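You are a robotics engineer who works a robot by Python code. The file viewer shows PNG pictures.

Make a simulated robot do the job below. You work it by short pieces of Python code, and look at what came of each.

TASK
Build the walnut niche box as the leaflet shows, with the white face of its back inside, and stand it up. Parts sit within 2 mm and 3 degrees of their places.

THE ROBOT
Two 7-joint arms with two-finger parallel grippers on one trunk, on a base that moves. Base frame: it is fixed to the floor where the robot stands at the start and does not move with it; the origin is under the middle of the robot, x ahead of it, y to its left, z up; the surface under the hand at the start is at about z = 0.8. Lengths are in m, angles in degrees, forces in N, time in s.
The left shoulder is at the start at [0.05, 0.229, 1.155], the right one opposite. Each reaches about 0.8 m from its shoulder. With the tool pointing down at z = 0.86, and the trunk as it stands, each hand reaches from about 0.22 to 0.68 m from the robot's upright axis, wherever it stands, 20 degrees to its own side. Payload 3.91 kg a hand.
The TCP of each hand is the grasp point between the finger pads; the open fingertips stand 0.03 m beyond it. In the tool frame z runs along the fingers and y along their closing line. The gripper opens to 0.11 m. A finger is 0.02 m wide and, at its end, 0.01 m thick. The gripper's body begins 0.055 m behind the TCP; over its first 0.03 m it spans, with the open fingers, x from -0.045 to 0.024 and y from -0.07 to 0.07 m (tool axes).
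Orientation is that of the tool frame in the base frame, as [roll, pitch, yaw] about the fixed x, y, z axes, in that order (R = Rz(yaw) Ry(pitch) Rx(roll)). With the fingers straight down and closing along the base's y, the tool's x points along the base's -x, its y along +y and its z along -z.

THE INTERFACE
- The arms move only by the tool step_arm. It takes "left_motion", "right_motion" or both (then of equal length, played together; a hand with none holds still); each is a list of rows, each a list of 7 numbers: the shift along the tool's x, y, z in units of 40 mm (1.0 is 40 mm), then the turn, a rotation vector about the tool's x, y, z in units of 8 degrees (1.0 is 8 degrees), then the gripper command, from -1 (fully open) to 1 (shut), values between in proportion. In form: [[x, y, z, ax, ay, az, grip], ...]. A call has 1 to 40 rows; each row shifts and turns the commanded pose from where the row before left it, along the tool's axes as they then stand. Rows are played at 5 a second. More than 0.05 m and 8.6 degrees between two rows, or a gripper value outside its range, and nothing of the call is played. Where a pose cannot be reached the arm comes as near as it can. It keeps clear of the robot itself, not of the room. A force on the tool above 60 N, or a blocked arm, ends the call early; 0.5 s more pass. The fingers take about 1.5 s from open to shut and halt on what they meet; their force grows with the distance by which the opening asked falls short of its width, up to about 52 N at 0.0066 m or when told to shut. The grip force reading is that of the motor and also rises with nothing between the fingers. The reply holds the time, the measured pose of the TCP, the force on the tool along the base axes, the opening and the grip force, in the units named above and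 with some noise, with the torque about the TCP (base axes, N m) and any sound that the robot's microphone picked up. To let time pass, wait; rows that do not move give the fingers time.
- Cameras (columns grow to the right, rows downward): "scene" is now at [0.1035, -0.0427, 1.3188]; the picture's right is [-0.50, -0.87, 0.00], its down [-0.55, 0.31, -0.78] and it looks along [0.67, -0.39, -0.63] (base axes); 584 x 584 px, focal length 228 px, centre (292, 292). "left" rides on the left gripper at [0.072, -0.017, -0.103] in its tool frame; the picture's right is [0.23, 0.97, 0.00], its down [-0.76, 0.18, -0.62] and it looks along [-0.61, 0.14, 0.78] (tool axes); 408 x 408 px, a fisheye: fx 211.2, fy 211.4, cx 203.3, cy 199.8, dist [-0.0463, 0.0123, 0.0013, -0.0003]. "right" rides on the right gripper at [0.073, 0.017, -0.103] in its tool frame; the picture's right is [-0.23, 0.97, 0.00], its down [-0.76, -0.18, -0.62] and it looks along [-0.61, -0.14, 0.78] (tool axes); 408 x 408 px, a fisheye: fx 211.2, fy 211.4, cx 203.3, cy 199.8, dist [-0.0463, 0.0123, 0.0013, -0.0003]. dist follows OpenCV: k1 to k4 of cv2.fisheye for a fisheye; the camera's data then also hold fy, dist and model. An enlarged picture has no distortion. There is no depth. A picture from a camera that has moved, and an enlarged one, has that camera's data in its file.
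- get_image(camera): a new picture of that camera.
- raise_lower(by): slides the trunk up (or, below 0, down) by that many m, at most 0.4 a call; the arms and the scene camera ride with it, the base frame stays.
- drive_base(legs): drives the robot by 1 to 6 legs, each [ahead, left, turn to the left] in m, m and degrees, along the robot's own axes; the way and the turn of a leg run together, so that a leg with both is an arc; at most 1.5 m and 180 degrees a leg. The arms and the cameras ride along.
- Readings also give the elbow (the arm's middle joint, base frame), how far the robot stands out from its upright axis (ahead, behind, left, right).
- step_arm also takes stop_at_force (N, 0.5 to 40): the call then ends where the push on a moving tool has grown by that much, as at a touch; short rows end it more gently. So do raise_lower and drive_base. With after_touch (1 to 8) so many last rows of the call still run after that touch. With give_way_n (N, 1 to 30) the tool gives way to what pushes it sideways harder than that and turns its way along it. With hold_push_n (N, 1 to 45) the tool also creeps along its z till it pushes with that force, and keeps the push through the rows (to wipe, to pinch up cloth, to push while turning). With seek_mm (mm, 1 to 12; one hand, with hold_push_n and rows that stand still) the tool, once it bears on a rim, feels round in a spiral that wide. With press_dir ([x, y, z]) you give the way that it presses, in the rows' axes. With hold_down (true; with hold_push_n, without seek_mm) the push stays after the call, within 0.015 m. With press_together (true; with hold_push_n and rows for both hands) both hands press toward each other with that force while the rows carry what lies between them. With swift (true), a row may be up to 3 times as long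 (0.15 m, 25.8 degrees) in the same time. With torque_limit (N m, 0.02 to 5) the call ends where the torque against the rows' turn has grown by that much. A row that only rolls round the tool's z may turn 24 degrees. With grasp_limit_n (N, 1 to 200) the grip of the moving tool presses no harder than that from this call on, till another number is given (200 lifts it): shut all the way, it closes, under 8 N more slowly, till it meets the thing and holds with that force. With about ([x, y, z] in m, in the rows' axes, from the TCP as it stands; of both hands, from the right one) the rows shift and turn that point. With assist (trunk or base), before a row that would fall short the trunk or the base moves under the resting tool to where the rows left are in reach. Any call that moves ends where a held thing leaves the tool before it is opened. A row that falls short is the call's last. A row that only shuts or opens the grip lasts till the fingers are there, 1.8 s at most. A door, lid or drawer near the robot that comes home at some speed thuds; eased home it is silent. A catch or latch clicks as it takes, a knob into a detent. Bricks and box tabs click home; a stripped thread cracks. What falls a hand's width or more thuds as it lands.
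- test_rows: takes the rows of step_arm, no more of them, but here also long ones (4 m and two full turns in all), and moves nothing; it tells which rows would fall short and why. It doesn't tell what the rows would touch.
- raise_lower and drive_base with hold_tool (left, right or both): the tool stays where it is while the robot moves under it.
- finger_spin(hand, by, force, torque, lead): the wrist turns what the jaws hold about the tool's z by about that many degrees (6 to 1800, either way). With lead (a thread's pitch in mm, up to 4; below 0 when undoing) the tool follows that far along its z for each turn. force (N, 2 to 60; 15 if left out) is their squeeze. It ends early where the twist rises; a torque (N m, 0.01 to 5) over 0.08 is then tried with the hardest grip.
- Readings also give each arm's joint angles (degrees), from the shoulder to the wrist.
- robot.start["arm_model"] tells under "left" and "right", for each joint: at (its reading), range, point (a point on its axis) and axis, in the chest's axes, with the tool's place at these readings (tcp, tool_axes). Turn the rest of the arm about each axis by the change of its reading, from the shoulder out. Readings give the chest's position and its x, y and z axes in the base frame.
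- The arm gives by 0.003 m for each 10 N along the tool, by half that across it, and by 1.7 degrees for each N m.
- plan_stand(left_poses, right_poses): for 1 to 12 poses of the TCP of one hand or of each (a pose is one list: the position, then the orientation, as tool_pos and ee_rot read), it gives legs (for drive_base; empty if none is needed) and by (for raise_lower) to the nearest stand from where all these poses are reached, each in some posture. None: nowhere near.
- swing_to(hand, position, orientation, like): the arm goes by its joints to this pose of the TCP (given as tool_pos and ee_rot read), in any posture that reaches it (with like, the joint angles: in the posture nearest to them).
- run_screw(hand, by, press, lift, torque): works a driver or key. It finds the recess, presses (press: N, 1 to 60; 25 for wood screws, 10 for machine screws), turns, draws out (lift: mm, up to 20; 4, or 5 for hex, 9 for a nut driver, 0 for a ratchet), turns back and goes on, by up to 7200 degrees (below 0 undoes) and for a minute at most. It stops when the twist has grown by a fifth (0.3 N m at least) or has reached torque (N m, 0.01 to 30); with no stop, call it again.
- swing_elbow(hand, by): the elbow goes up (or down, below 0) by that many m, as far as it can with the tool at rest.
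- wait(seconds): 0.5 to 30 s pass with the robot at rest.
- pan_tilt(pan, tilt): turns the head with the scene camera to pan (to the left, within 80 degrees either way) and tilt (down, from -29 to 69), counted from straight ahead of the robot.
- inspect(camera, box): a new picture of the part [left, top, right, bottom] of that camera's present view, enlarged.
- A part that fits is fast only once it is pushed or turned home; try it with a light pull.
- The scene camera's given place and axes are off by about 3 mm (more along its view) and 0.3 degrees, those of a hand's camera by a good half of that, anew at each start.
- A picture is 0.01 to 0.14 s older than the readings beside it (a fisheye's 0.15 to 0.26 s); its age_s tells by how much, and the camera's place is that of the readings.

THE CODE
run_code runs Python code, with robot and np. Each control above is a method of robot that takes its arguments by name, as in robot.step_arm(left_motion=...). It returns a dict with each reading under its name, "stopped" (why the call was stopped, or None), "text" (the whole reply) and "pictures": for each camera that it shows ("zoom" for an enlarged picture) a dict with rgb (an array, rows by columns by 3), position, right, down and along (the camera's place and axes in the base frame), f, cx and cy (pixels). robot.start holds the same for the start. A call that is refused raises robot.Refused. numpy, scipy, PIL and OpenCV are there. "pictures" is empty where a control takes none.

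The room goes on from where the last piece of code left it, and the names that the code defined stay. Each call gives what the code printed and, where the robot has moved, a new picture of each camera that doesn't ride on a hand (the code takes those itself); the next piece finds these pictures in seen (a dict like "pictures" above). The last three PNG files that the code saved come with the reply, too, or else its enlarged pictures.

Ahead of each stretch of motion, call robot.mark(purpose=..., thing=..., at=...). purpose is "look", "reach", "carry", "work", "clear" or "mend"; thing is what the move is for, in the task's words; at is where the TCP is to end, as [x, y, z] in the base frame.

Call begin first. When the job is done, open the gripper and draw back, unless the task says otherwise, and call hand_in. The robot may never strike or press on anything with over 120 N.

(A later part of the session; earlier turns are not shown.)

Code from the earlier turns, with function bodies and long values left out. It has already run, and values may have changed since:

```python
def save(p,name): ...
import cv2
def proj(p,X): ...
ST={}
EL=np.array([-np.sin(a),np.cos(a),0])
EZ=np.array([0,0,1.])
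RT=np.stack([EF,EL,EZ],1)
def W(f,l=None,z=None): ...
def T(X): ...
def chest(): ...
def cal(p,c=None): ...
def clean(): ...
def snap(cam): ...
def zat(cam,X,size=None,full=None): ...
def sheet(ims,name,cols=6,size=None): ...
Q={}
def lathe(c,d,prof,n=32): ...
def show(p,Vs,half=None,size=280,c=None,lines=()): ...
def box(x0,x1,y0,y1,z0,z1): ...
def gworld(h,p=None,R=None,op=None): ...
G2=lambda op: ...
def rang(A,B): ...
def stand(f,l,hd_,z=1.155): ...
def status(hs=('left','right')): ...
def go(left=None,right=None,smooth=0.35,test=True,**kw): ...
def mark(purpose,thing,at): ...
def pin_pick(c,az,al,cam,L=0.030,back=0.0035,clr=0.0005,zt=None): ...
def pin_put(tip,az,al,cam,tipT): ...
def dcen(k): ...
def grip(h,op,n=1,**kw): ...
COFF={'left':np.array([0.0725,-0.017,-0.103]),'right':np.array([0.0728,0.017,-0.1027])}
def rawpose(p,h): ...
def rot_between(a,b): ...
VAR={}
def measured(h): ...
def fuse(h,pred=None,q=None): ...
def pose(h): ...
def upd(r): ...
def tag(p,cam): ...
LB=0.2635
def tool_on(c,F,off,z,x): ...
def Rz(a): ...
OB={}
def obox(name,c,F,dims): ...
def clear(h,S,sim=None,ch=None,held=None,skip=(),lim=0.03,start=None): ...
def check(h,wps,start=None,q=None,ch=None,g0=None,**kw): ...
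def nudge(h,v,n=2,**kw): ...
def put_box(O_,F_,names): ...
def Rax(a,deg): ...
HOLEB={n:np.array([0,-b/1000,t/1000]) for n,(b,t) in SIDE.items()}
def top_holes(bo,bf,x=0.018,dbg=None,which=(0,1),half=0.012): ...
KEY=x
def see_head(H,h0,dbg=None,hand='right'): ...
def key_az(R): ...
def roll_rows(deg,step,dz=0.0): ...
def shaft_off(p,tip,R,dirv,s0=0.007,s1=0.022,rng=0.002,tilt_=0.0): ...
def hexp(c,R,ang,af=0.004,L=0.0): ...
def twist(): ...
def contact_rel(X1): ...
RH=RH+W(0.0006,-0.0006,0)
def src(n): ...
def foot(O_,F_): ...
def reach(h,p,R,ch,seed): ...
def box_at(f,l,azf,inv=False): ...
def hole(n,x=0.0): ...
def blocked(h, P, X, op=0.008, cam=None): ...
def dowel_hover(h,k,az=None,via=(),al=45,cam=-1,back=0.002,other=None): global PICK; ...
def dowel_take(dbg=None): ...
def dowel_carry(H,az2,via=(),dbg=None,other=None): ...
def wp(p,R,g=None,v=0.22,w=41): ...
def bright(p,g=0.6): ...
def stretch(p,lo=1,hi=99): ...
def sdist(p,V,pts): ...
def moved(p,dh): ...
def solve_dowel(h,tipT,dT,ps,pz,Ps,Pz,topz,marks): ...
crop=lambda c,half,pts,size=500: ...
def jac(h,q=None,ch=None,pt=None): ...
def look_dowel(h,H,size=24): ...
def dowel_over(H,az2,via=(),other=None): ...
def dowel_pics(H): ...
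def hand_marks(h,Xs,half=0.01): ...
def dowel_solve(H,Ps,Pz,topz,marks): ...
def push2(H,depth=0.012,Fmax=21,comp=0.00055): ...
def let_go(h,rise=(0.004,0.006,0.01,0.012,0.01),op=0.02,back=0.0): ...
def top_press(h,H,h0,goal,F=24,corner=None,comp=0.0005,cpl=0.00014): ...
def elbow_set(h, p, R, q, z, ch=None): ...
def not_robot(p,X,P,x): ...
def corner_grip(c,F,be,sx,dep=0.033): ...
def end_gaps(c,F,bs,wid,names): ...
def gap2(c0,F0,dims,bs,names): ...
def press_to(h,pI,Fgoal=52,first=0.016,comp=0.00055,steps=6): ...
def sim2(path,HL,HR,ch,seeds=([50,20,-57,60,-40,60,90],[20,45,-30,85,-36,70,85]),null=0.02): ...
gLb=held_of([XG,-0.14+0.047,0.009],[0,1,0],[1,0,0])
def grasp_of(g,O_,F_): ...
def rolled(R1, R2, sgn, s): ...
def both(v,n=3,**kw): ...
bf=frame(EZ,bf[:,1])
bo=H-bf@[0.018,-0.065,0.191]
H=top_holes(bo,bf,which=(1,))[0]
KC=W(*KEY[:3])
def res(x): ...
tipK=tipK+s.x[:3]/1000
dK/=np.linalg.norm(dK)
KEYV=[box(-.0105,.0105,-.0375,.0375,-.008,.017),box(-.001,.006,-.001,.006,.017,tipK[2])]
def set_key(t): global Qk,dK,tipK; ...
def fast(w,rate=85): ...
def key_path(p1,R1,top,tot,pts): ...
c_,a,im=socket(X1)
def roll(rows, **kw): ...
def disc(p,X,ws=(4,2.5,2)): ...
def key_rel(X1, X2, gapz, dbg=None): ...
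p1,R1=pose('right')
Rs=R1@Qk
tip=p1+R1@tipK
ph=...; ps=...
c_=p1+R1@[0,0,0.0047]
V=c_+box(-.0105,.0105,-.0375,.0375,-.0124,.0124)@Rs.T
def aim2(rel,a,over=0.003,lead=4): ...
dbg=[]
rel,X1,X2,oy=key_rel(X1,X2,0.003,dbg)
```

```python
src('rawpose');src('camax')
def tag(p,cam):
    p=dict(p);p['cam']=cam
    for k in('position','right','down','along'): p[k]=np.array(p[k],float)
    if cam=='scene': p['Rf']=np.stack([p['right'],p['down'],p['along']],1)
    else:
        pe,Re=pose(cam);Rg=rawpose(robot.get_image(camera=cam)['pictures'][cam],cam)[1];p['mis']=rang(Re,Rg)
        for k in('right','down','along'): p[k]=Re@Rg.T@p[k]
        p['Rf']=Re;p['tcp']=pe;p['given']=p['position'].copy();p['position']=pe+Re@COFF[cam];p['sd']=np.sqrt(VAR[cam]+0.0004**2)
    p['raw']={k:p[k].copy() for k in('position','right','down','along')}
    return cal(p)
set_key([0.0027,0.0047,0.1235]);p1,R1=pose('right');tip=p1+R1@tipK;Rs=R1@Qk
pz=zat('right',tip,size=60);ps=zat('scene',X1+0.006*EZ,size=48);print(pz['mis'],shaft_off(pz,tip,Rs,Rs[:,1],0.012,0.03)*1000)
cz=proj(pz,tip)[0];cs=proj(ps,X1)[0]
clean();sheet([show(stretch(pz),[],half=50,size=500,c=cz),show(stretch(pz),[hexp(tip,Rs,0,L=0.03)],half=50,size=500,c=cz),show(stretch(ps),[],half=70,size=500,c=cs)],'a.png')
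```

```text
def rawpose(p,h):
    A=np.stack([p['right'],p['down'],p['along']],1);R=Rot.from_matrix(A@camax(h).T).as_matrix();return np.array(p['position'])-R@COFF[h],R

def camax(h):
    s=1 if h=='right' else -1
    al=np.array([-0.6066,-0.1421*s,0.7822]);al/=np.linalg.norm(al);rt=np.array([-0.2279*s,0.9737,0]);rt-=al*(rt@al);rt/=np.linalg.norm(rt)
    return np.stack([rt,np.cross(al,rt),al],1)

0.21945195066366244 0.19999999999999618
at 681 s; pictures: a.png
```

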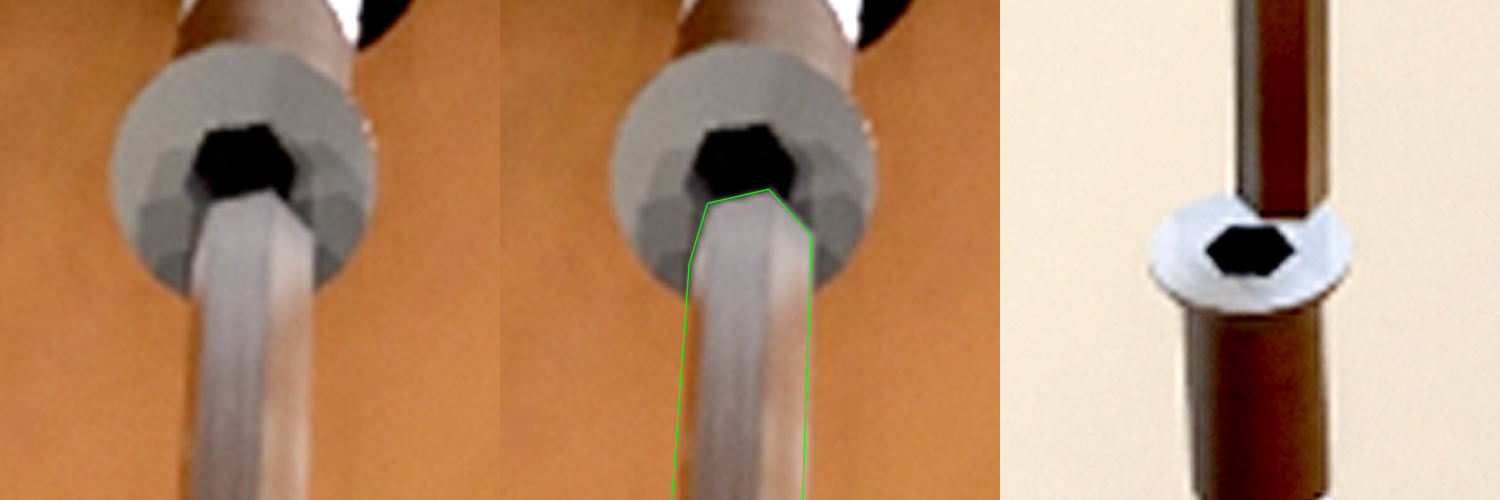

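```python
set_key(tipK+[-0.0001,0.00015,0])
X1,X2=see_head(H,0.0285);rel,X1,X2,oy=key_rel(X1,X2,0.0033)
nudge('right',-rel+0.002*EZ,n=2);upd(robot.wait(seconds=0.5))
X1,X2=see_head(H,0.0285);dbg=[];rel,X1,X2,oy=key_rel(X1,X2,0.002,dbg)
if np.linalg.norm(rel[:2])<0.0012:
    v=-(pose('right')[1]@Qk).T@(rel*[1,1,0])/0.04;z0=measured('right')[0][2]-rel[2]
    r=roll([[v[0],v[1],0,0,0,0,1],[0,0,0.002/0.04,0,0,0,1]]+[[0,0,0,0,0,0,1]]*2+roll_rows(15,3),hold_push_n=11,torque_limit=1.5)
    print('sunk',np.round((z0-measured('right')[0][2])*1000,1),np.round(T(ST['right_force']),1),np.round(T(ST['right_wrist_torque']),2))
ps=zat('scene',X1,size=48);dbg.append(show(stretch(ps),[],half=110,size=500,c=proj(ps,X1)[0]));clean();sheet(dbg,'a.png')
```

```text
head height 28.2 hand-head [-2.  -2.3  0. ] tip-head [ 0.4 -1.   5.2] scores 21 31
shaft y off 0.05, head-view off 1.75, rel [ 0.4  -1.74  2.94] res [ 0.6 -0.1 -0.6 -0.6]
head height 28.2 hand-head [-2.3 -2.   0. ] tip-head [0.3 0.5 4.3] scores 22 24
shaft y off 0.05, head-view off 0.60, rel [ 0.25 -0.41  1.5 ] res [ 0.8 -0.1 -0.8 -0.8]
sunk 4.7 [1.3 0.4 9.8] [-0.09 -0.12  0.01]
at 685 s; pictures: scene, a.png
```

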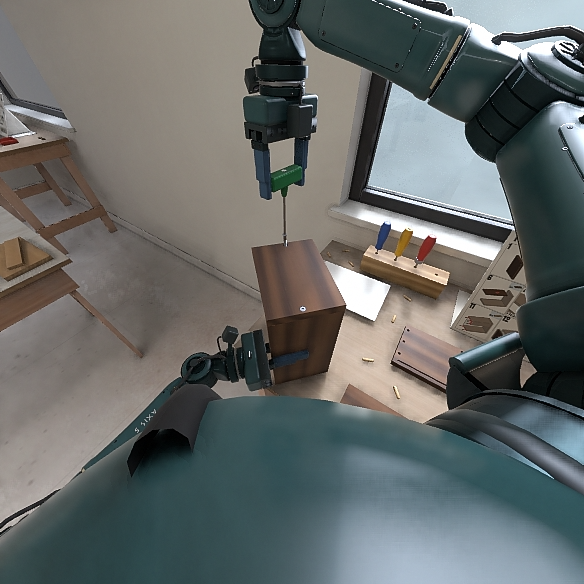

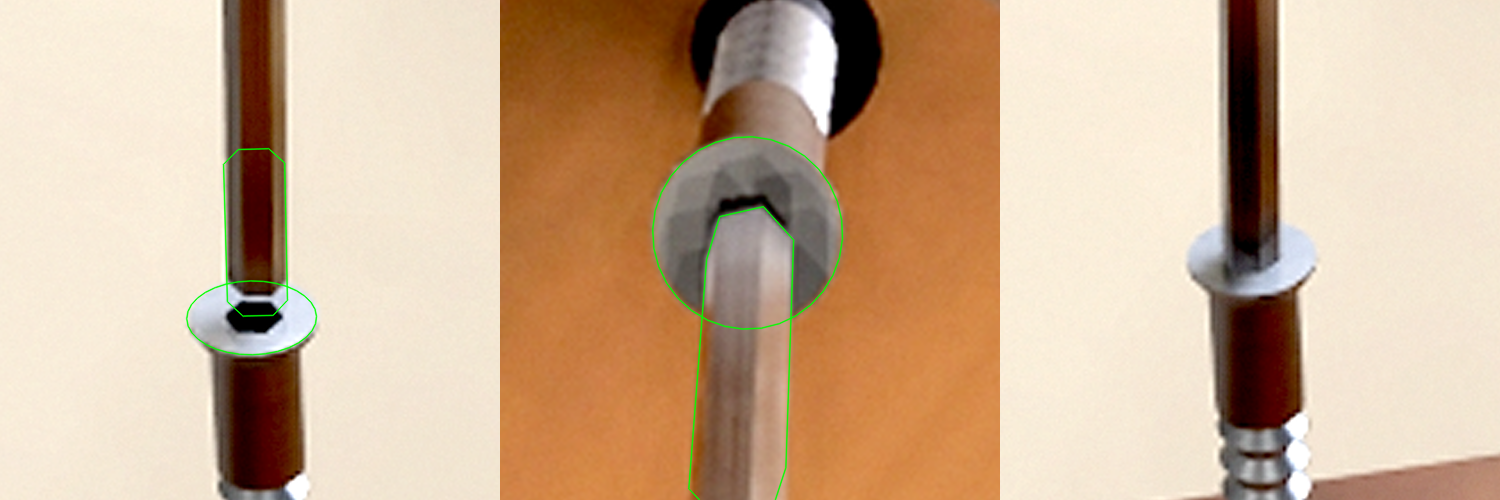

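```python
def stroke(deg=None,step=8.4,push=15,tl=1.2,side=None):
    deg=min(deg or 999,163-ST['right_joint angles'][6],39*step);rows=[list(w) for w in roll_rows(deg,step)]+[[0,0,0,0,0,0,1]]
    if side is not None: rows[0][:2]=((pose('right')[1]@Qk).T@side/0.04)[:2]
    r=roll(rows,hold_push_n=push,torque_limit=tl);say(deg);return r
def say(deg): print('stroke',round(deg),'F',np.round(T(ST['right_force']),1),'M',np.round(T(ST['right_wrist_torque']),2),'ML',np.round(T(ST['left_wrist_torque']),2),'q7',round(ST['right_joint angles'][6]),'t',ST['time_s'])
rt=ps['right']*[1,1,0];rt/=np.linalg.norm(rt)
r=stroke(push=20,side=0.0009*rt)
dbg=[];H2=top_holes(bo,bf,which=(1,))[0];X1,X2=see_head(H,0.026,dbg);clean();sheet(dbg,'a.png')
```

```text
stroke 320 F [ 2.3 -1.  18.2] M [-0.05 -0.24  0.27] ML [-0.21 -0.32  0.18] q7 160 t 693.6
[ 694.1  265.  1081.5] [-5.1  2.5  0. ] 4.9 0.5
head height 25.7 hand-head [-2.3 -0.8  0. ] tip-head [ 0.  -0.  -1.7] scores 18 24
at 694 s; pictures: scene, a.png
```

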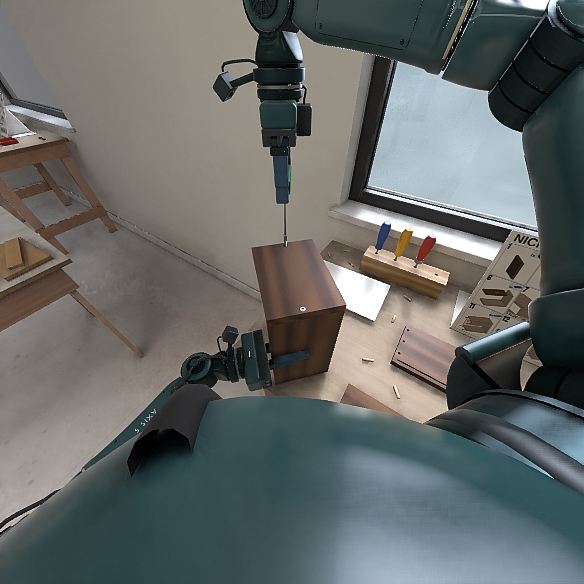

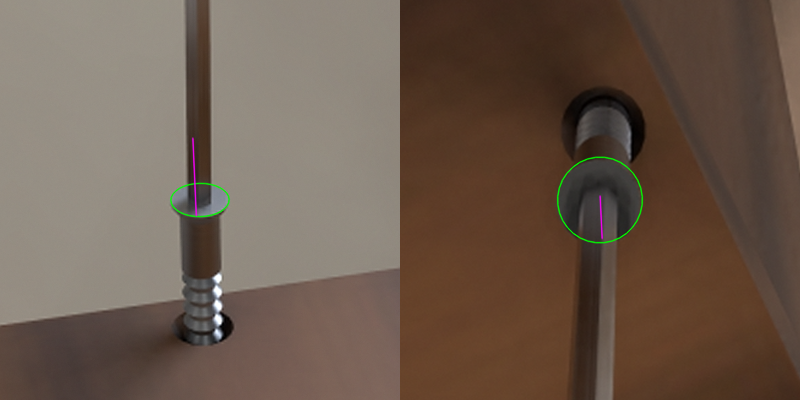

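```python
def back(flats=5):
    f=max(0,T(ST['right_force'])[2]);up=0.0068+0.00042*f;deg=60*flats+5+1.7*max(0,twist())*0
    rows=[[0,0,-0.3*up/0.04,0,0,-(2+2*max(0,twist()))/8,1.0],[0,0,-0.35*up/0.04,0,0,0,1.0],[0,0,-0.35*up/0.04,0,0,0,1.0],[0,0,0,0,0,0,1.0]]
    return roll(rows+roll_rows(-(deg-2),23)+[[0,0,0,0,0,0,1.0]]*2,swift=True)
def engage(hh,last,dbg=None):
    X1,X2=see_head(H,hh);rel,X1,X2,oy=key_rel(X1,X2,0.003,dbg);assert np.linalg.norm(rel[:2])<0.004
    v=-(pose('right')[1]@Qk).T@(rel*[1,1,0])/0.04;z0=measured('right')[0][2]-rel[2]
    r=roll([[v[0],v[1],0,0,0,0,1],[0,0,0.002/0.04,0,0,0,1],[0,0,0,0,0,0,1]]+roll_rows(20,4),hold_push_n=10,torque_limit=1.5)
    print('sunk %.1f twist %.2f'%((z0-measured('right')[0][2])*1000,twist()))
    for i in range(2):
        if twist()>min(0.35,0.5*last): return True
        rel,_,_=contact_rel(X1);print('not in; rel',np.round(T(rel)*1000,2));v=-(pose('right')[1]@Qk).T@rel/0.04
        r=roll([[float(v[0]),float(v[1]),0,0,0,-1,1.0],[0,0,0,0,0,-1,1],[0,0,0,0,0,-1,1]]+roll_rows(36,4),hold_push_n=9,torque_limit=1.5)
    return twist()>min(0.35,0.5*last)
def stroke_fast(step=22,tl=1.0):
    deg=163-ST['right_joint angles'][6];rows=[list(w) for w in roll_rows(deg,step,dz=0.003*deg/360)];rows[0][2]+=max(0,14-T(ST['right_force'])[2])*0.00042/0.04
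    r=roll(rows,swift=True,torque_limit=tl);say(deg);return r
hh=(X1-H)[2];last=twist();back();dbg=[];ok=engage(hh,last,dbg)
if ok: r=stroke_fast();X1,X2=see_head(H,hh-0.0025,dbg)
clean();sheet(dbg,'a.png',size=350)
```

```text
head height 26.0 hand-head [-2.5  0.3  0. ] tip-head [-1.9  2.3  2.7] scores 22 26
shaft y off 0.05, head-view off -3.05, rel [-1.67  2.42  3.18] res [-0.7  0.1  0.7  0.3]
sunk -1.4 twist 0.00
head height 25.7 hand-head [-1.  -2.5  0. ] tip-head [-0.9  0.6  1.1] scores 17 26
not in; rel [-1.17  0.58  0.  ]
stroke 273 F [ 0.4 -2.2 15.6] M [-0.16  0.04  0.35] ML [-0.61 -1.   -0.39] q7 156 t 706.3
head height 22.3 hand-head [-1.8 -1.3  0. ] tip-head [-0.  -0.1 -2.1] scores 18 27
at 706 s; pictures: scene, a.png
```

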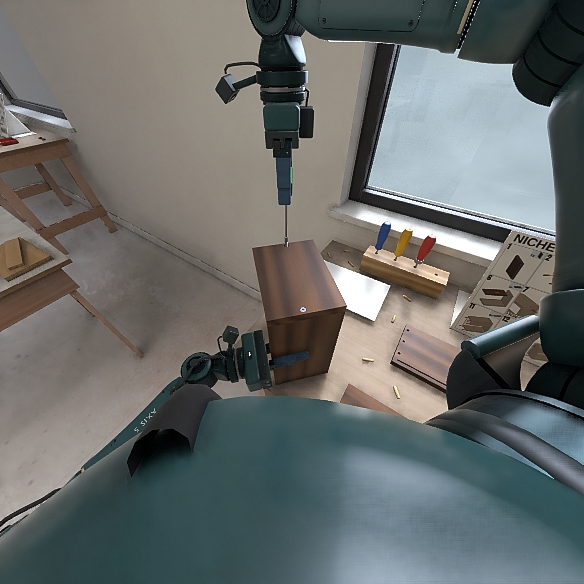

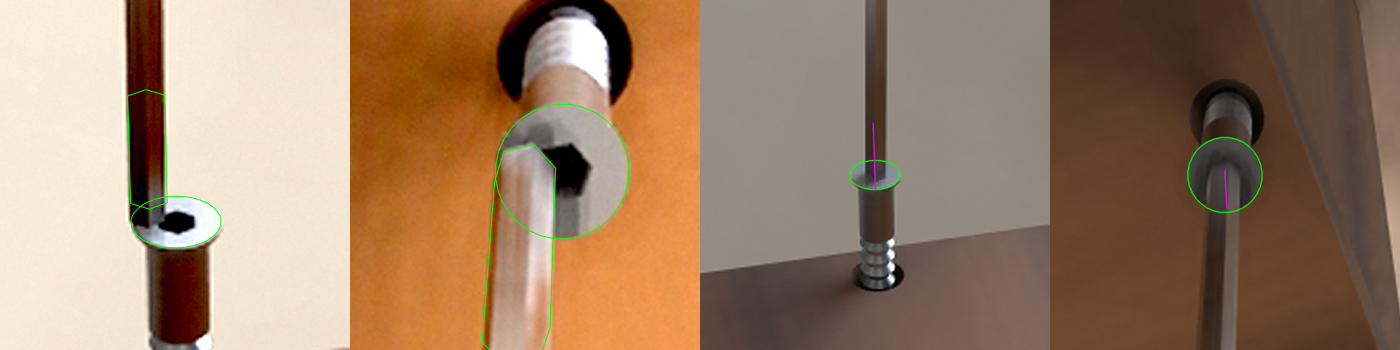

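```python
def back(flats=5,side=None):
    f=max(0,T(ST['right_force'])[2]);up=0.0068+0.0005*f;deg=60*flats+5
    rows=[[0,0,-0.3*up/0.04,0,0,-(2+2*max(0,twist()))/8,1.0],[0,0,-0.35*up/0.04,0,0,0,1.0],[0,0,-0.35*up/0.04,0,0,0,1.0],[0,0,0,0,0,0,1.0]]
    return roll(rows+roll_rows(-(deg-2),23)+[[0,0,0,0,0,0,1.0]]*2,swift=True)
def engage(hh,last,dbg=None):
    X1,X2=see_head(H,hh);rel,X1,X2,oy=key_rel(X1,X2,0.003,dbg);assert np.linalg.norm(rel[:2])<0.005
    v=-(pose('right')[1]@Qk).T@(rel*[1,1,0])/0.04;z0=measured('right')[0][2]-rel[2]
    r=roll([[v[0],v[1],-0.003/0.04,0,0,0,1],[0,0,0,0,0,0,1],[0,0,0,0,0,0,1]]+roll_rows(20,4),hold_push_n=10,torque_limit=1.5)
    print('sunk %.1f twist %.2f'%((z0-measured('right')[0][2])*1000,twist()))
    for i in range(2):
        if twist()>min(0.35,0.5*last): return True
        rel,_,_=contact_rel(X1);print('not in; rel',np.round(T(rel)*1000,2));v=-(pose('right')[1]@Qk).T@rel/0.04
        r=roll([[float(v[0]),float(v[1]),0,0,0,-1,1.0],[0,0,0,0,0,-1,1],[0,0,0,0,0,-1,1]]+roll_rows(36,4),hold_push_n=9,torque_limit=1.5)
    return twist()>min(0.35,0.5*last)
def cycles(n,stop=0.0045):
    global X1,X2
    dbg=[]
    for i in range(n):
        hh=(X1-H)[2];last=twist()
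        if hh<stop: break
        back();d_=[];ok=engage(hh,last,d_);dbg+=d_
        if not ok: print('failed');break
        r=stroke_fast();X1,X2=see_head(H,hh-0.0026)
        if r['stopped']: break
    return dbg
dbg=cycles(3);clean();sheet(dbg,'a.png',size=300)
```

```text
head height 23.5 hand-head [-2.  -1.3  0. ] tip-head [0.5 0.  6.6] scores 35 29
shaft y off -0.00, head-view off 0.55, rel [-0.39 -0.86  2.91] res [ 0.4 -0.1 -0.4 -0.1]
sunk 5.3 twist 0.26
stroke 286 F [-1.8 -0.7 13.7] M [-0.12  0.19  0.38] ML [-0.3  -0.35 -0.11] q7 154 t 715.7
head height 20.7 hand-head [-2.  -0.5  0. ] tip-head [ 0.1 -0.6 -3.1] scores 21 27
head height 20.9 hand-head [-1.8 -1.7  0. ] tip-head [ 1.3 -0.2  5.1] scores 29 25
shaft y off -0.00, head-view off 0.55, rel [ 0.95 -0.31  3.38] res [-1.6  0.3  1.6  0.6]
sunk 3.6 twist 0.43
stroke 286 F [ 1.1 -0.2 11.3] M [-0.09 -0.21  0.49] ML [-0.2  -0.27  0.06] q7 157 t 726.8
head height 18.1 hand-head [-2.2 -0.5  0. ] tip-head [ 0.2 -0.7 -3.1] scores 20 26
head height 18.6 hand-head [-1.8 -2.   0. ] tip-head [0.7 1.1 3.5] scores 23 26
shaft y off -0.05, head-view off -0.50, rel [0.34 1.15 2.56] res [ 1.7 -0.3 -1.7 -0.7]
sunk 2.4 twist 0.42
stroke 286 F [ 0.9 -1.1 11.7] M [-0.12 -0.18  0.56] ML [-0.08 -0.15  0.03] q7 156 t 738.6
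head height 15.7 hand-head [-1.5 -1.   0. ] tip-head [ 0.1 -0.4 -2.1] scores 22 26
at 739 s; pictures: scene, a.png
```

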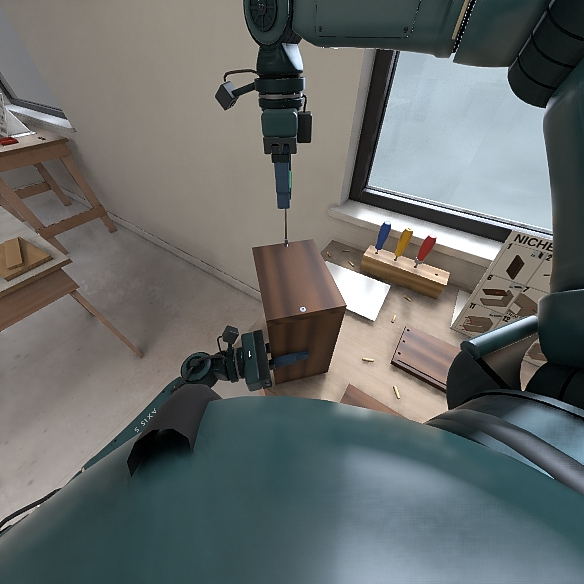

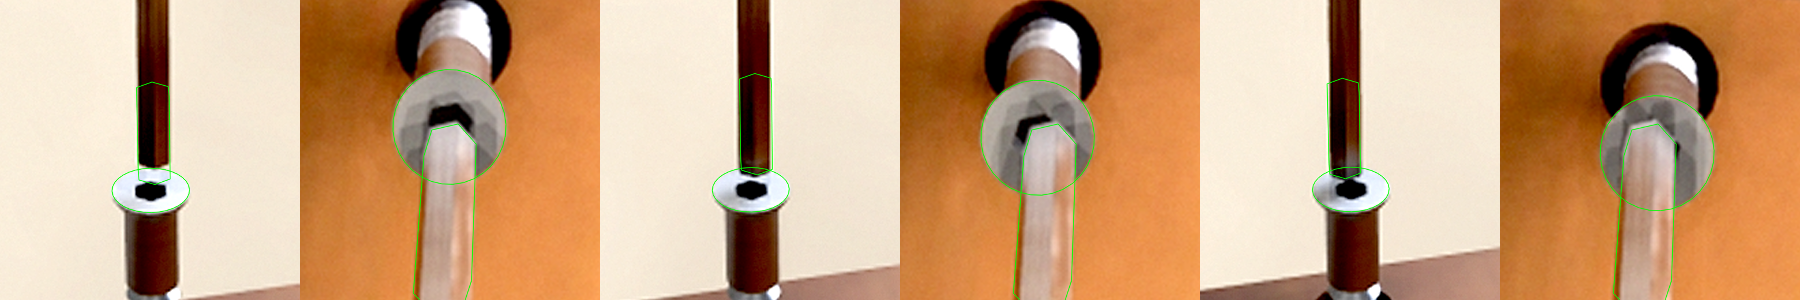

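```python
dbg=cycles(5);d_=[];X1,X2=see_head(H,(X1-H)[2],d_);clean();sheet(d_,'a.png',size=350)
```

```text
head height 16.0 hand-head [-0.7 -1.5  0. ] tip-head [ 0.2 -0.7  4.8] scores 30 30
shaft y off -0.00, head-view off 0.85, rel [ 0.01 -1.05  3.05] res [-0.2  0.   0.2  0.1]
sunk 2.6 twist 0.57
stroke 287 F [ 0.5 -1.5 13. ] M [-0.17 -0.07  0.67] ML [-0.21 -0.35 -0.04] q7 155 t 750.7
head height 13.1 hand-head [-2.  -1.3  0. ] tip-head [ 0.2 -0.2 -1.9] scores 21 28
head height 13.4 hand-head [-1.5 -0.7  0. ] tip-head [0.  0.6 4.4] scores 29 28
shaft y off -0.00, head-view off -0.00, rel [-0.04  0.11  2.81] res [ 0.8 -0.1 -0.8 -0.3]
sunk 3.0 twist 0.66
stroke 285 F [ 0.5 -1.4 10.8] M [-0.18 -0.01  0.76] ML [-0.56 -0.91 -0.33] q7 156 t 761.9
head height 10.5 hand-head [-2.7 -1.   0. ] tip-head [ 0.3  0.2 -1.8] scores 22 25
head height 11.3 hand-head [-1.  -0.7  0. ] tip-head [0.4 0.8 4.1] scores 31 29
shaft y off -0.00, head-view off -0.35, rel [0.12 0.55 2.93] res [ 0.3 -0.  -0.3 -0.1]
sunk 3.0 twist 0.72
stroke 287 F [-0.2  0.4 13.1] M [0.03 0.12 0.79] ML [-0.16 -0.22 -0.02] q7 157 t 772.8
head height 8.2 hand-head [-1.2 -1.   0. ] tip-head [-0.1  0.1 -2. ] scores 24 25
head height 8.4 hand-head [-1.3 -2.3  0. ] tip-head [0.3 0.5 4.6] scores 33 29
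shaft y off 0.05, head-view off 0.45, rel [ 0.12 -0.21  2.64] res [ 1.4 -0.2 -1.4 -0.6]
sunk 4.0 twist 0.84
stroke 287 F [-0.7 -1.9 15.2] M [-0.17  0.1   0.93] ML [-0.05 -0.02 -0.11] q7 155 t 783.3
head height 5.8 hand-head [-2.  -0.3  0. ] tip-head [-0.1 -0.3 -2.5] scores 29 25
head height 5.8 hand-head [-1.  -1.7  0. ] tip-head [ 1.1 -0.6  4.9] scores 40 26
shaft y off 0.05, head-view off 0.65, rel [ 0.73 -0.58  3.43] res [-1.6  0.3  1.6  0.7]
sunk 3.7 twist 0.87
stroke 287 F [ 1.3 -1.2 13.4] M [-0.18 -0.11  0.95] ML [-0.51 -0.73 -0.16] q7 158 t 794.0
head height 3.2 hand-head [-2. -1.  0.] tip-head [ 0.  -0.2 -2.7] scores 38 24
head height 3.2 hand-head [-2. -1.  0.] tip-head [ 0.  -0.2 -2.7] scores 38 25
at 794 s; pictures: scene, a.png
```

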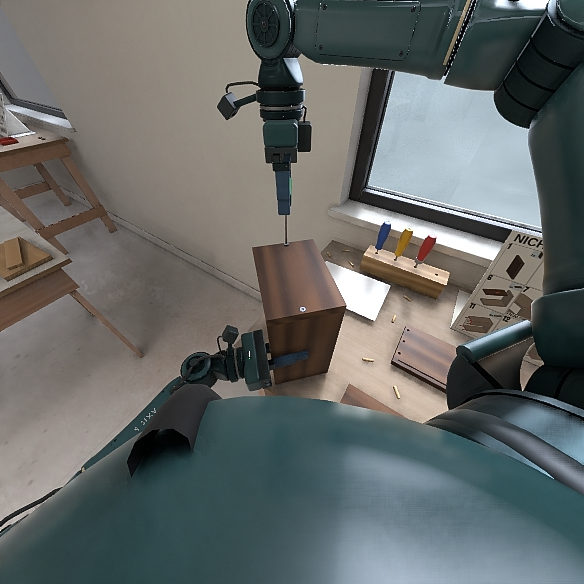

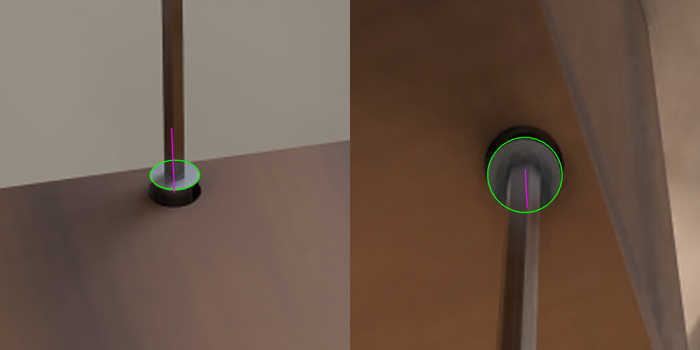

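```python
def finish(n=2):
    global X1,X2
    for i in range(n):
        hh=max(0,(X1-H)[2]);last=twist();back()
        if not engage(hh,last): print('failed');return False
        if twist()<0.75: roll(roll_rows(8,4),hold_push_n=14,torque_limit=1.2)
        print('twist before',round(twist(),2))
        r=stroke_fast(step=16,tl=0.5) if hh>0.0029 else stroke(step=7.5,tl=0.5)
        X1,X2=see_head(H,max(0,hh-0.0026))
        if r['stopped']: return True
    return False
print(finish());d_=[];X1,X2=see_head(H,0,d_);d_.append(zat('scene',H,size=32)['rgb']);clean();sheet(d_,'a.png',size=400)
```

```text
head height 3.2 hand-head [-0.5 -2.3  0. ] tip-head [0.5 0.9 5.4] scores 53 27
shaft y off 0.05, head-view off 1.15, rel [ 0.28 -0.56  2.13] res [ 3.5 -0.6 -3.5 -1.5]
sunk 3.9 twist 0.98
twist before 0.98
stroke 287 F [ 0.9 -1.5 11. ] M [-0.22 -0.08  1.04] ML [-0.2  -0.33 -0.33] q7 156 t 805.1
head height 0.6 hand-head [-2.3 -0.8  0. ] tip-head [ 0.   0.4 -1.6] scores 46 25
head height 0.9 hand-head [-1.5 -1.   0. ] tip-head [0.1 0.3 5.4] scores 56 30
shaft y off 0.05, head-view off 0.20, rel [-0.24 -0.35  2.92] res [ 0.3 -0.1 -0.3 -0.1]
sunk 4.1 twist 1.03
twist before 1.03
>>  stopped in row 23 (right hand): the torque grew by the amount asked; the commanded pose is now the measured one
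stroke 287 F [-0.9 -0.3 -0.9] M [-0.1   0.09  0.  ] ML [ 0.12 -0.24 -0.05] q7 35 t 817.3
head height -0.8 hand-head [-3. -2.  0.] tip-head [-0.4 -0.1 -1.7] scores 44 33
True
head height -0.8 hand-head [-3. -2.  0.] tip-head [-0.4 -0.1 -1.7] scores 44 32
at 817 s; pictures: scene, a.png
```

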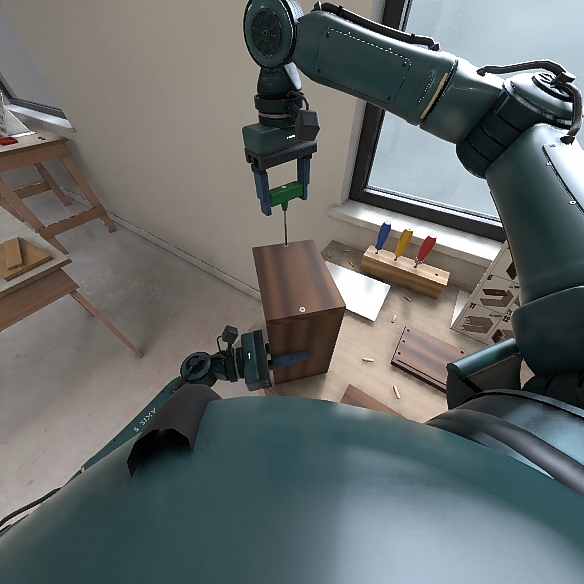

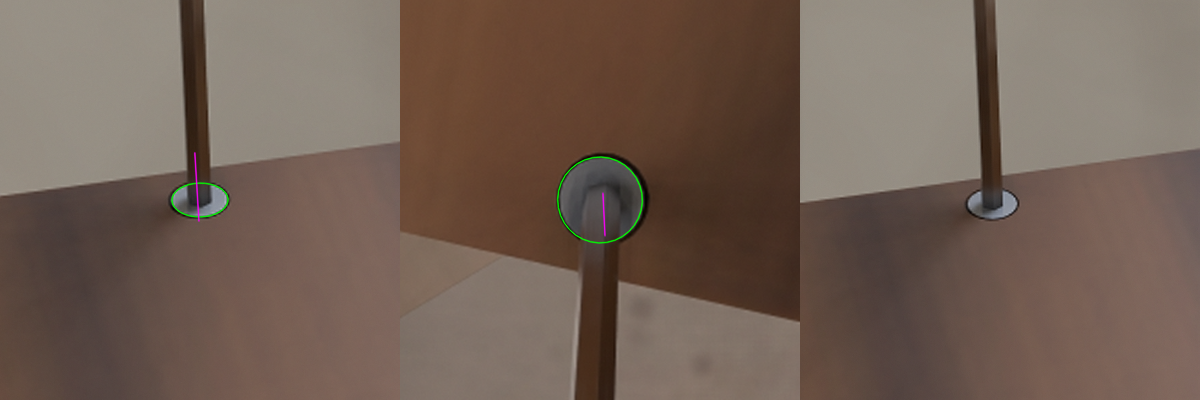

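```python
OB.pop('screw',None);p1,R1=pose('right');tot=-((key_az(R1)-90)%360);print(key_az(R1),tot)
Re=Rz(tot)@rot_between(R1@dK,-EZ)@R1;pe=RH+0.010*EZ-Re@tipK
w=fast([wp(p1+0.025*EZ,R1,v=0.06)]+[wp(W(*X),Rz(tot*s)@R1,v=0.17) for X,s in(((0.80,0.19,1.22),0.25),((0.91,0.07,1.165),0.55),((0.97,-0.01,1.11),0.8),((1.03,-0.075,1.045),0.97))]+[wp(pe+0.012*EZ,Re,v=0.12),wp(pe,Re,v=0.06)],42)
s=check('right',w,held=KEYV,lim=0.035);print(np.round(s['q'][::3]).astype(int).tolist())
mark('carry','hex key',RH-0.064*EZ-Re@tipK)
go(right=w);upd(robot.wait(seconds=0.5));status(['right'])
p1,R1=pose('right');tip=p1+R1@tipK;ps=zat('scene',RH,size=40);pz=zat('right',RH,size=60)
clean();sheet([show(q,[hexp(tip,R1@Qk,0,L=0.02),lathe(RH,EZ,[(0,.005)])],half=hf,size=500,c=proj(q,RH)[0]) for q,hf in((ps,100),(pz,70))],'a.png')
```

```text
-107.04534025937444 -162.95465974062557
right n 27 err 0.0 margin 9 elbow z min 1.23 q end [89, 59, -105, 26, 104, -85, 110]
right clear: held-xA 1@0, held-rack 10@26, held-xtop 19@0
[[108, 32, -87, 84, 102, -105, 35], [112, 34, -90, 83, 105, -106, 39], [115, 43, -95, 83, 105, -106, 53], [116, 53, -100, 83, 103, -105, 68], [117, 62, -104, 82, 100, -104, 81], [115, 69, -106, 79, 97, -102, 96], [112, 74, -107, 74, 95, -98, 110], [104, 75, -108, 61, 96, -91, 120], [92, 62, -107, 32, 103, -86, 112]]
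right T [1078.7  -71.6 1002.6] z [-0.039 -0.024 -0.999] x [-0.001  1.    -0.024] F [ 0.5 -0.3 -0.1] M [-0.02  0.01 -0.02] w 0.0757 gf 51.5 q [88, 60, -103, 26, 102, -86, 110] el [ 0.8  -0.15  1.22]
at 824 s; pictures: scene, a.png
```

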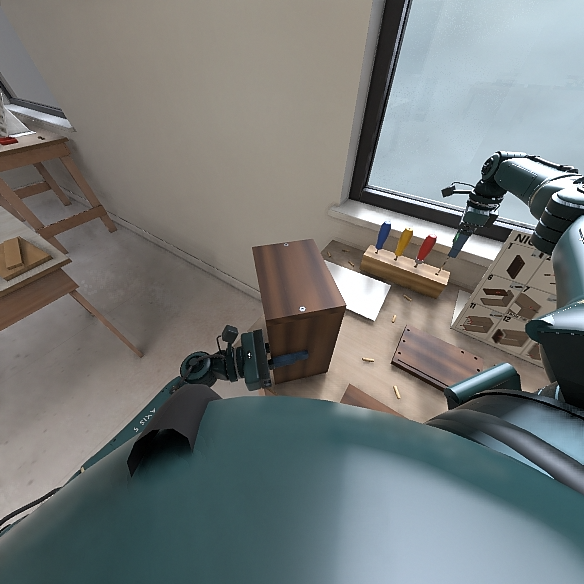

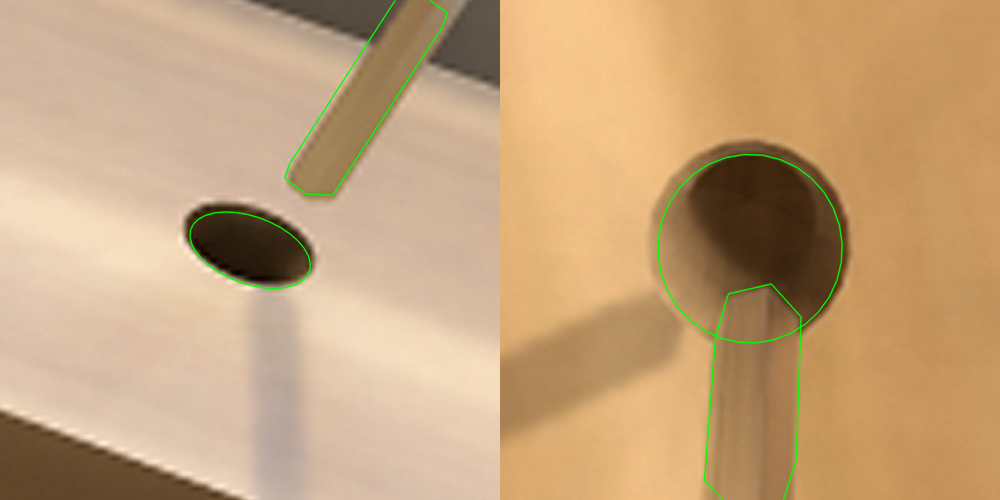

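```python
RH=RH+W(0,0.0004,0);pd=RH-Re@tipK
go(right=[wp(pd+0.003*EZ,Re,v=0.03),wp(pd-0.056*EZ,Re,v=0.07)],smooth=0.2);print(np.round(T(ST['right_force']),1))
go(right=[wp(pd-0.068*EZ,Re,v=0.02)],smooth=0,stop_at_force=4);status(['right'])
assert pose('right')[0][2]<0.933
p1,R1=pose('right');mark('clear','hex key',p1+0.06*EZ);grip('right',0.10)
obox('key',W(*KEY[:3]),RT,KEY[4:7]);ps=zat('scene',KC,size=64);clean();save(ps,'a.png')
```

```text
[-0.6  0.8 -0.3]
TEST: right hand would fall short: row 3 (row 3: the arm is stretched; short by 0.004 m and 0.0 degrees; the last pose is in reach with the trunk moved by -0.05 m; with assist the robot looks for a place from which the rows are in reach)
Traceback (most recent call last):
  File "code208", line 3, in <module>
    go(right=[wp(pd-0.068*EZ,Re,v=0.02)],smooth=0,stop_at_force=4);status(['right'])
    ~~^^^^^^^^^^^^^^^^^^^^^^^^^^^^^^^^^^^^^^^^^^^^^^^^^^^^^^^^^^^^
  File "code20", line 62, in go
    return play({h:torows(h,S) for h,S in mk(left,right,smooth).items()},test=test,**kw)
  File "code33", line 62, in play
    if 'every row is in reach' not in t: print('TEST:',t);raise RuntimeError('not in reach')
                                                          ^^^^^^^^^^^^^^^^^^^^^^^^^^^^^^^^^^
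RuntimeError: not in reach
at 826 s; pictures: scene
```

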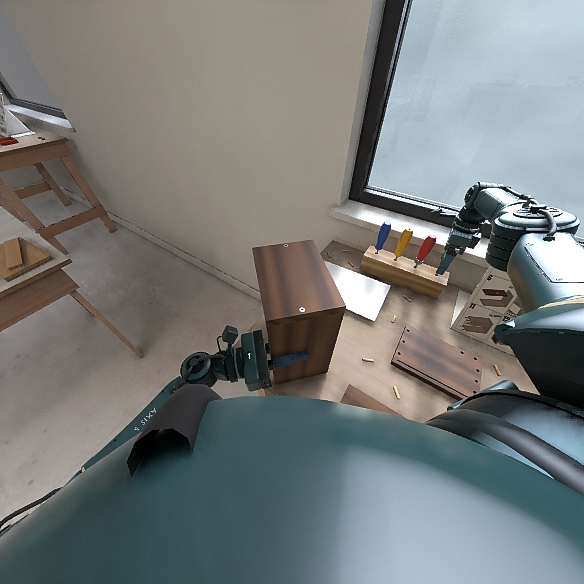

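```python
p1,R1=pose('right');R2=Rax(EL,-2.0)@R1;print(T(R2[:,2]));mid=RH-0.032*EZ;t_=mid+Rax(EL,-2.0)@(-0.036*EZ)
go(right=[wp(t_-R2@tipK,R2,v=0.02,w=5)],smooth=0,stop_at_force=4);status(['right'])
assert pose('right')[0][2]<0.933
p1,R1=pose('right');mark('clear','hex key',p1+0.06*EZ);grip('right',0.10)
obox('key',W(*KEY[:3]),RT,KEY[4:7]);pz=zat('right',KC,size=200);clean();save(pz,'a.png')
```

```text
[-0.0058 -0.0219 -0.9997]
>>  stopped in row 4 (right hand): the force on the tool changed by as much as was asked; the commanded pose now lies on the row's line, as far along as the tool got
right T [1076.7  -69.2  931.1] z [-0.018 -0.018 -1.   ] x [ 0.008  1.    -0.018] F [ 0.6 -0.2  0.5] M [0.02 0.02 0.  ] w 0.0757 gf 51.2 q [80, 57, -108, 23, 112, -76, 109] el [ 0.8  -0.14  1.19]
at 828 s; pictures: scene, a.png
```

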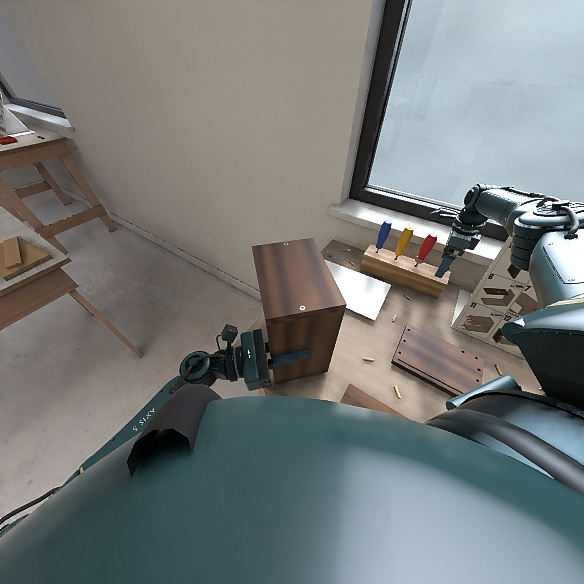

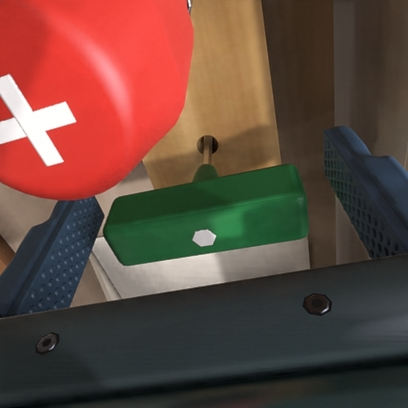

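```python
Cr=Q['rail'];cR=Cr.mean(0)-0.009*EZ;dR=Cr[0]+Cr[3]-Cr[1]-Cr[2];dR/=np.linalg.norm(dR);DR=[LB,0.0675,0.018];print(T(cR),T(dR))
def best(h,p,R,ch,seeds):
    o=[reach(h,p,R,ch,s) for s in seeds];o=[x for x in o if x[1]<0.001]
    return max(o,key=lambda x:x[2]) if o else None
SD=[[60,30,-70,70,s5,s6,s7] for s5,s6 in((-70,60),(60,-60)) for s7 in(-100,0,100)]
def show_best(nm,h,p,R,ch,op=0.03,skip=()):
    b=best(h,p,R,ch,SD)
    if b is None: print('  %-14s none'%nm);return
    import io,contextlib
    with contextlib.redirect_stdout(io.StringIO()): o=clear(h,[(p,R,G2(op))],dict(q=[b[0]]),ch,lim=0.05,skip=tuple(skip)+(('finger','table'),('finger','apron'),('finger','xA')))
    o=sorted(o.items(),key=lambda kv:kv[1][0])[:2]
    print('  %-14s margin %.0f'%(nm,b[2]),np.round(b[0]).astype(int).tolist(),'el',np.round(T(b[3]),2),['%s-%s %.0f'%(k[0],k[1],v[0]*1000) for k,v in o])
P2=box_at(0.64,0.195,145);O2,F2=P2;put_box(O2,F2,['A','bot','top']);print(foot(*P2))
for SA in((0.2,-0.22,-15),(0.17,-0.18,-20)):
    ch=stand(*SA,1.15);print(SA)
    for k,az,al in((9,38,45),(12,25,45),(12,25,30),(8,115,20)):
        p,R,tipT,dT=pin_pick(dcen(k),az,al,-1);show_best('pick %d %d'%(k,al),'left',p,R,ch)
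    p,R,tipT,dT=pin_pick(dcen(9),38,45,-1)
    for az in(-20,-45,-70): show_best('put %d'%az,'left',*pin_put(O2+F2@HOLEB['r1'],az,45,-1,tipT),ch,0.008)
    for sx in(1,-1):
        show_best('rail pick %d'%sx,'left',cR+0.022*EZ,tool_on(cR,np.eye(3),[0,0,0],-EZ,sx*dR)[1],ch,0.09,skip=('rail',))
        show_best('rail put %d'%sx,'left',*tool_on(O2,F2,[-0.16,-0.153,0.166],[0,1,0],[sx,0,0]),ch,0.068)
```

```text
[ 0.5792 -0.1137  0.809 ] [-0.0101  0.9999  0.    ]
[[0.755, 0.237], [0.64, 0.317], [0.525, 0.153], [0.64, 0.073]]
(0.2, -0.22, -15)
  pick 9 45      margin 17 [88, 30, -127, 119, -134, 98, -26] el [0.61 0.05 1.13] ['upperarm-xtop -3', 'finger-rail 6']
  pick 12 45     margin 23 [67, 0, -84, 48, 23, -81, 97] el [ 0.58 -0.1   1.03] ['finger-B 16', 'camera-table 33']
  pick 12 30     margin 23 [72, 0, -84, 41, 43, -77, 87] el [ 0.59 -0.1   1.05] ['finger-B 15', 'body-B 49']
  pick 8 20      margin 26 [83, 51, -106, 91, -98, 89, -8] el [0.57 0.16 1.12] ['forearm-xtop -42', 'upperarm-xtop -21']
  put -20        margin 13 [69, 132, -122, 131, -32, 0, -82] el [0.19 0.27 1.21] ['finger-xtop 3', 'camera-xtop 39']
  put -45        margin 24 [50, 123, -108, 118, 6, 25, -129] el [0.26 0.28 1.24] ['finger-xtop 6', 'camera-xtop 39']
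  put -70        margin 32 [44, 115, -98, 105, -11, 46, -127] el [0.3  0.29 1.23] ['finger-xtop 4', 'camera-xtop 37']
  rail pick 1    margin 19 [66, 56, -90, 125, 67, -82, -4] el [0.54 0.18 1.07] ['forearm-xtop -45', 'upperarm-xtop -35']
  rail put 1     margin 28 [21, 119, -104, 115, 63, 83, 6] el [0.33 0.27 1.27] ['finger-xtop 2']
  rail pick -1   margin 19 [71, 56, -96, 125, -111, 79, -2] el [0.55 0.18 1.09] ['forearm-xtop -47', 'upperarm-xtop -38']
  rail put -1    margin 28 [20, 119, -103, 115, -117, -84, 6] el [0.33 0.27 1.27] ['finger-xtop 2']
(0.17, -0.18, -20)
  pick 9 45      margin 18 [88, 30, -126, 113, -131, 97, -27] el [0.6  0.06 1.13] ['upperarm-xtop -1', 'finger-rail 6']
  pick 12 45     margin 17 [68, -6, -81, 28, 23, -74, 93] el [ 0.54 -0.13  1.04] ['finger-B 16', 'camera-table 33']
  pick 12 30     margin 6 [74, -13, -77, 8, 41, -66, 75] el [ 0.54 -0.16  1.07] ['finger-B 15', 'body-B 49']
  pick 8 20      margin 26 [83, 50, -106, 87, -96, 89, -7] el [0.57 0.16 1.12] ['forearm-xtop -43', 'upperarm-xtop -20']
  put -20        margin 9 [13, 120, -92, 135, -70, -37, -26] el [0.36 0.29 1.28] ['finger-xtop 3', 'camera-xtop 39']
  put -45        margin 22 [56, 125, -112, 122, 3, 19, -124] el [0.26 0.31 1.23] ['finger-xtop 6', 'camera-xtop 39']
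  put -70        margin 30 [46, 117, -101, 109, -9, 40, -125] el [0.31 0.32 1.23] ['finger-xtop 4', 'camera-xtop 37']
  rail pick 1    margin 24 [67, 54, -90, 120, 69, -81, -2] el [0.55 0.18 1.07] ['forearm-xtop -51', 'upperarm-xtop -36']
  rail put 1     margin 24 [19, 119, -105, 120, 68, 83, 0] el [0.34 0.3  1.28] ['finger-xtop 2']
  rail pick -1   margin 24 [73, 54, -96, 120, -109, 78, -1] el [0.55 0.18 1.09] ['forearm-xtop -45', 'upperarm-xtop -38']
  rail put -1    margin 24 [19, 119, -105, 120, -112, -83, 0] el [0.34 0.3  1.28] ['finger-xtop 2']
at 828 s; pictures: none, as the robot has not moved
```

```python
def head_at(ch,pan=0,tilt_=42): return ch[0]+ch[1]@(chest()[1].T@(snap('scene')['position']-chest()[0]))
for azf,cc,SA in((210,(0.695,0.195),(0.15,0.12,-5)),(210,(0.695,0.195),(0.18,0.15,-10)),(200,(0.70,0.195),(0.16,0.17,-10))):
    P2=box_at(*cc,azf);O2,F2=P2;put_box(O2,F2,['A','bot','top']);print(azf,foot(*P2),SA)
    show_best('left at M3','left',*grasp_of(gLb,O2,F2),chest(),0.018,skip=('xbot',))
    ch=stand(*SA,1.15);hc=head_at(ch)
    for k,az,al in((9,38,45),(5,2,45),(8,115,45),(12,25,45)):
        p,R,tipT,dT=pin_pick(dcen(k),az,al,-1);show_best('pick %d %d'%(k,al),'right',p,R,ch)
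    p,R,tipT,dT=pin_pick(dcen(9),38,45,-1)
    for n,da in(('r1',15),('r2',35)):
        P_=pin_put(O2+F2@HOLEB[n]+0.009*EZ,azf-180+da,45,-1,tipT);show_best('put '+n,'right',*P_,ch,0.02);print('    sight',round(blocked('right',P_,O2+F2@HOLEB[n],cam=hc)*1000))
    for sx in(1,-1):
        show_best('rail pick %d'%sx,'right',cR+0.022*EZ,tool_on(cR,np.eye(3),[0,0,0],-EZ,sx*dR)[1],ch,0.09,skip=('rail',))
        show_best('rail put %d'%sx,'right',*tool_on(O2,F2,[-0.16,-0.153,0.166],[0,1,0],[sx,0,0]),ch,0.068)
```

```text
210 [[0.706, 0.317], [0.584, 0.247], [0.684, 0.073], [0.806, 0.143]] (0.15, 0.12, -5)
  left at M3     margin 32 [30, 9, -79, 91, -60, -53, 92] el [0.18 0.27 0.96] ['camera-table 35']
  pick 9 45      margin 41 [53, 56, -78, 103, 59, -32, 9] el [ 0.31 -0.37  1.04] ['finger-rail 6', 'camera-rail 16']
  pick 5 45      margin 31 [69, 8, -85, 44, 40, -41, 49] el [ 0.47 -0.16  1.04] ['finger-B 6', 'finger-back 28']
  pick 8 45      none
  pick 12 45     none
  put r1         margin 35 [82, 29, -107, 99, 49, -31, -137] el [ 0.44 -0.27  1.11] ['finger-xtop 1', 'camera-xtop 36']
    sight 0
  put r2         margin 52 [66, 29, -84, 92, -103, 40, -11] el [ 0.43 -0.27  1.04] ['finger-xtop 9', 'camera-xtop 18']
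    sight 7
  rail pick 1    margin 39 [78, 45, -98, 101, -102, 76, -37] el [ 0.39 -0.33  1.1 ] []
  rail put 1     margin 32 [19, 15, -42, 112, -6, -29, 29] el [ 0.29 -0.19  0.87] ['finger-xtop 2']
  rail pick -1   margin 37 [75, 45, -93, 101, 76, -78, -38] el [ 0.39 -0.34  1.09] []
  rail put -1    margin 32 [59, 33, -89, 112, -34, -45, -84] el [ 0.4  -0.28  1.01] ['finger-xtop 2']
210 [[0.706, 0.317], [0.584, 0.247], [0.684, 0.073], [0.806, 0.143]] (0.18, 0.15, -10)
  left at M3     margin 32 [30, 9, -79, 91, -60, -53, 92] el [0.18 0.27 0.96] ['camera-table 35']
  pick 9 45      margin 40 [54, 56, -78, 104, 65, -32, 1] el [ 0.3  -0.35  1.04] ['finger-rail 6', 'camera-rail 16']
  pick 5 45      margin 32 [68, 9, -86, 51, 39, -42, 50] el [ 0.47 -0.16  1.04] ['finger-B 6', 'finger-back 28']
  pick 8 45      none
  pick 12 45     none
  put r1         margin 34 [62, 31, -83, 102, -130, 44, 22] el [ 0.41 -0.27  1.02] ['finger-xtop 1', 'camera-xtop 36']
    sight 0
  put r2         margin 49 [64, 29, -83, 95, -103, 42, -14] el [ 0.42 -0.26  1.03] ['finger-xtop 9', 'camera-xtop 18']
    sight 9
  rail pick 1    margin 39 [78, 45, -98, 103, -102, 76, -40] el [ 0.38 -0.32  1.1 ] []
  rail put 1     margin 28 [36, 30, -65, 116, -25, -33, 68] el [ 0.33 -0.25  0.93] ['finger-xtop 2']
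  rail pick -1   margin 37 [75, 45, -94, 103, 76, -78, -41] el [ 0.38 -0.32  1.09] []
  rail put -1    margin 28 [48, 33, -78, 116, -32, -38, -95] el [ 0.36 -0.27  0.97] ['finger-xtop 2']
200 [[0.732, 0.313], [0.6, 0.265], [0.668, 0.077], [0.8, 0.125]] (0.16, 0.17, -10)
  left at M3     margin 35 [34, 12, -79, 89, -59, -39, 96] el [0.18 0.29 0.98] ['camera-table 35']
  pick 9 45      margin 46 [54, 55, -77, 98, 74, -32, -9] el [ 0.29 -0.33  1.04] ['finger-rail 6', 'camera-rail 16']
  pick 5 45      margin 30 [69, 7, -86, 42, 46, -37, 42] el [ 0.45 -0.13  1.04] ['finger-B 6', 'finger-back 28']
  pick 8 45      none
  pick 12 45     none
  put r1         margin 40 [75, 31, -100, 104, 39, -41, -130] el [ 0.41 -0.25  1.08] ['finger-xtop 1', 'camera-xtop 36']
    sight 0
  put r2         margin 46 [64, 30, -83, 98, -116, 41, 3] el [ 0.39 -0.24  1.03] ['finger-xtop 9', 'camera-xtop 18']
    sight 1
  rail pick 1    margin 39 [78, 45, -97, 98, -101, 76, -46] el [ 0.36 -0.3   1.1 ] []
  rail put 1     margin 28 [17, 15, -45, 116, -20, -34, 39] el [ 0.26 -0.15  0.86] ['finger-xtop 2']
  rail pick -1   margin 38 [76, 45, -95, 97, -102, 77, 134] el [ 0.36 -0.3   1.09] []
  rail put -1    margin 28 [56, 31, -88, 116, -34, -55, -88] el [ 0.37 -0.24  1.  ] ['finger-xtop 2']
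at 828 s; pictures: none, as the robot has not moved
```

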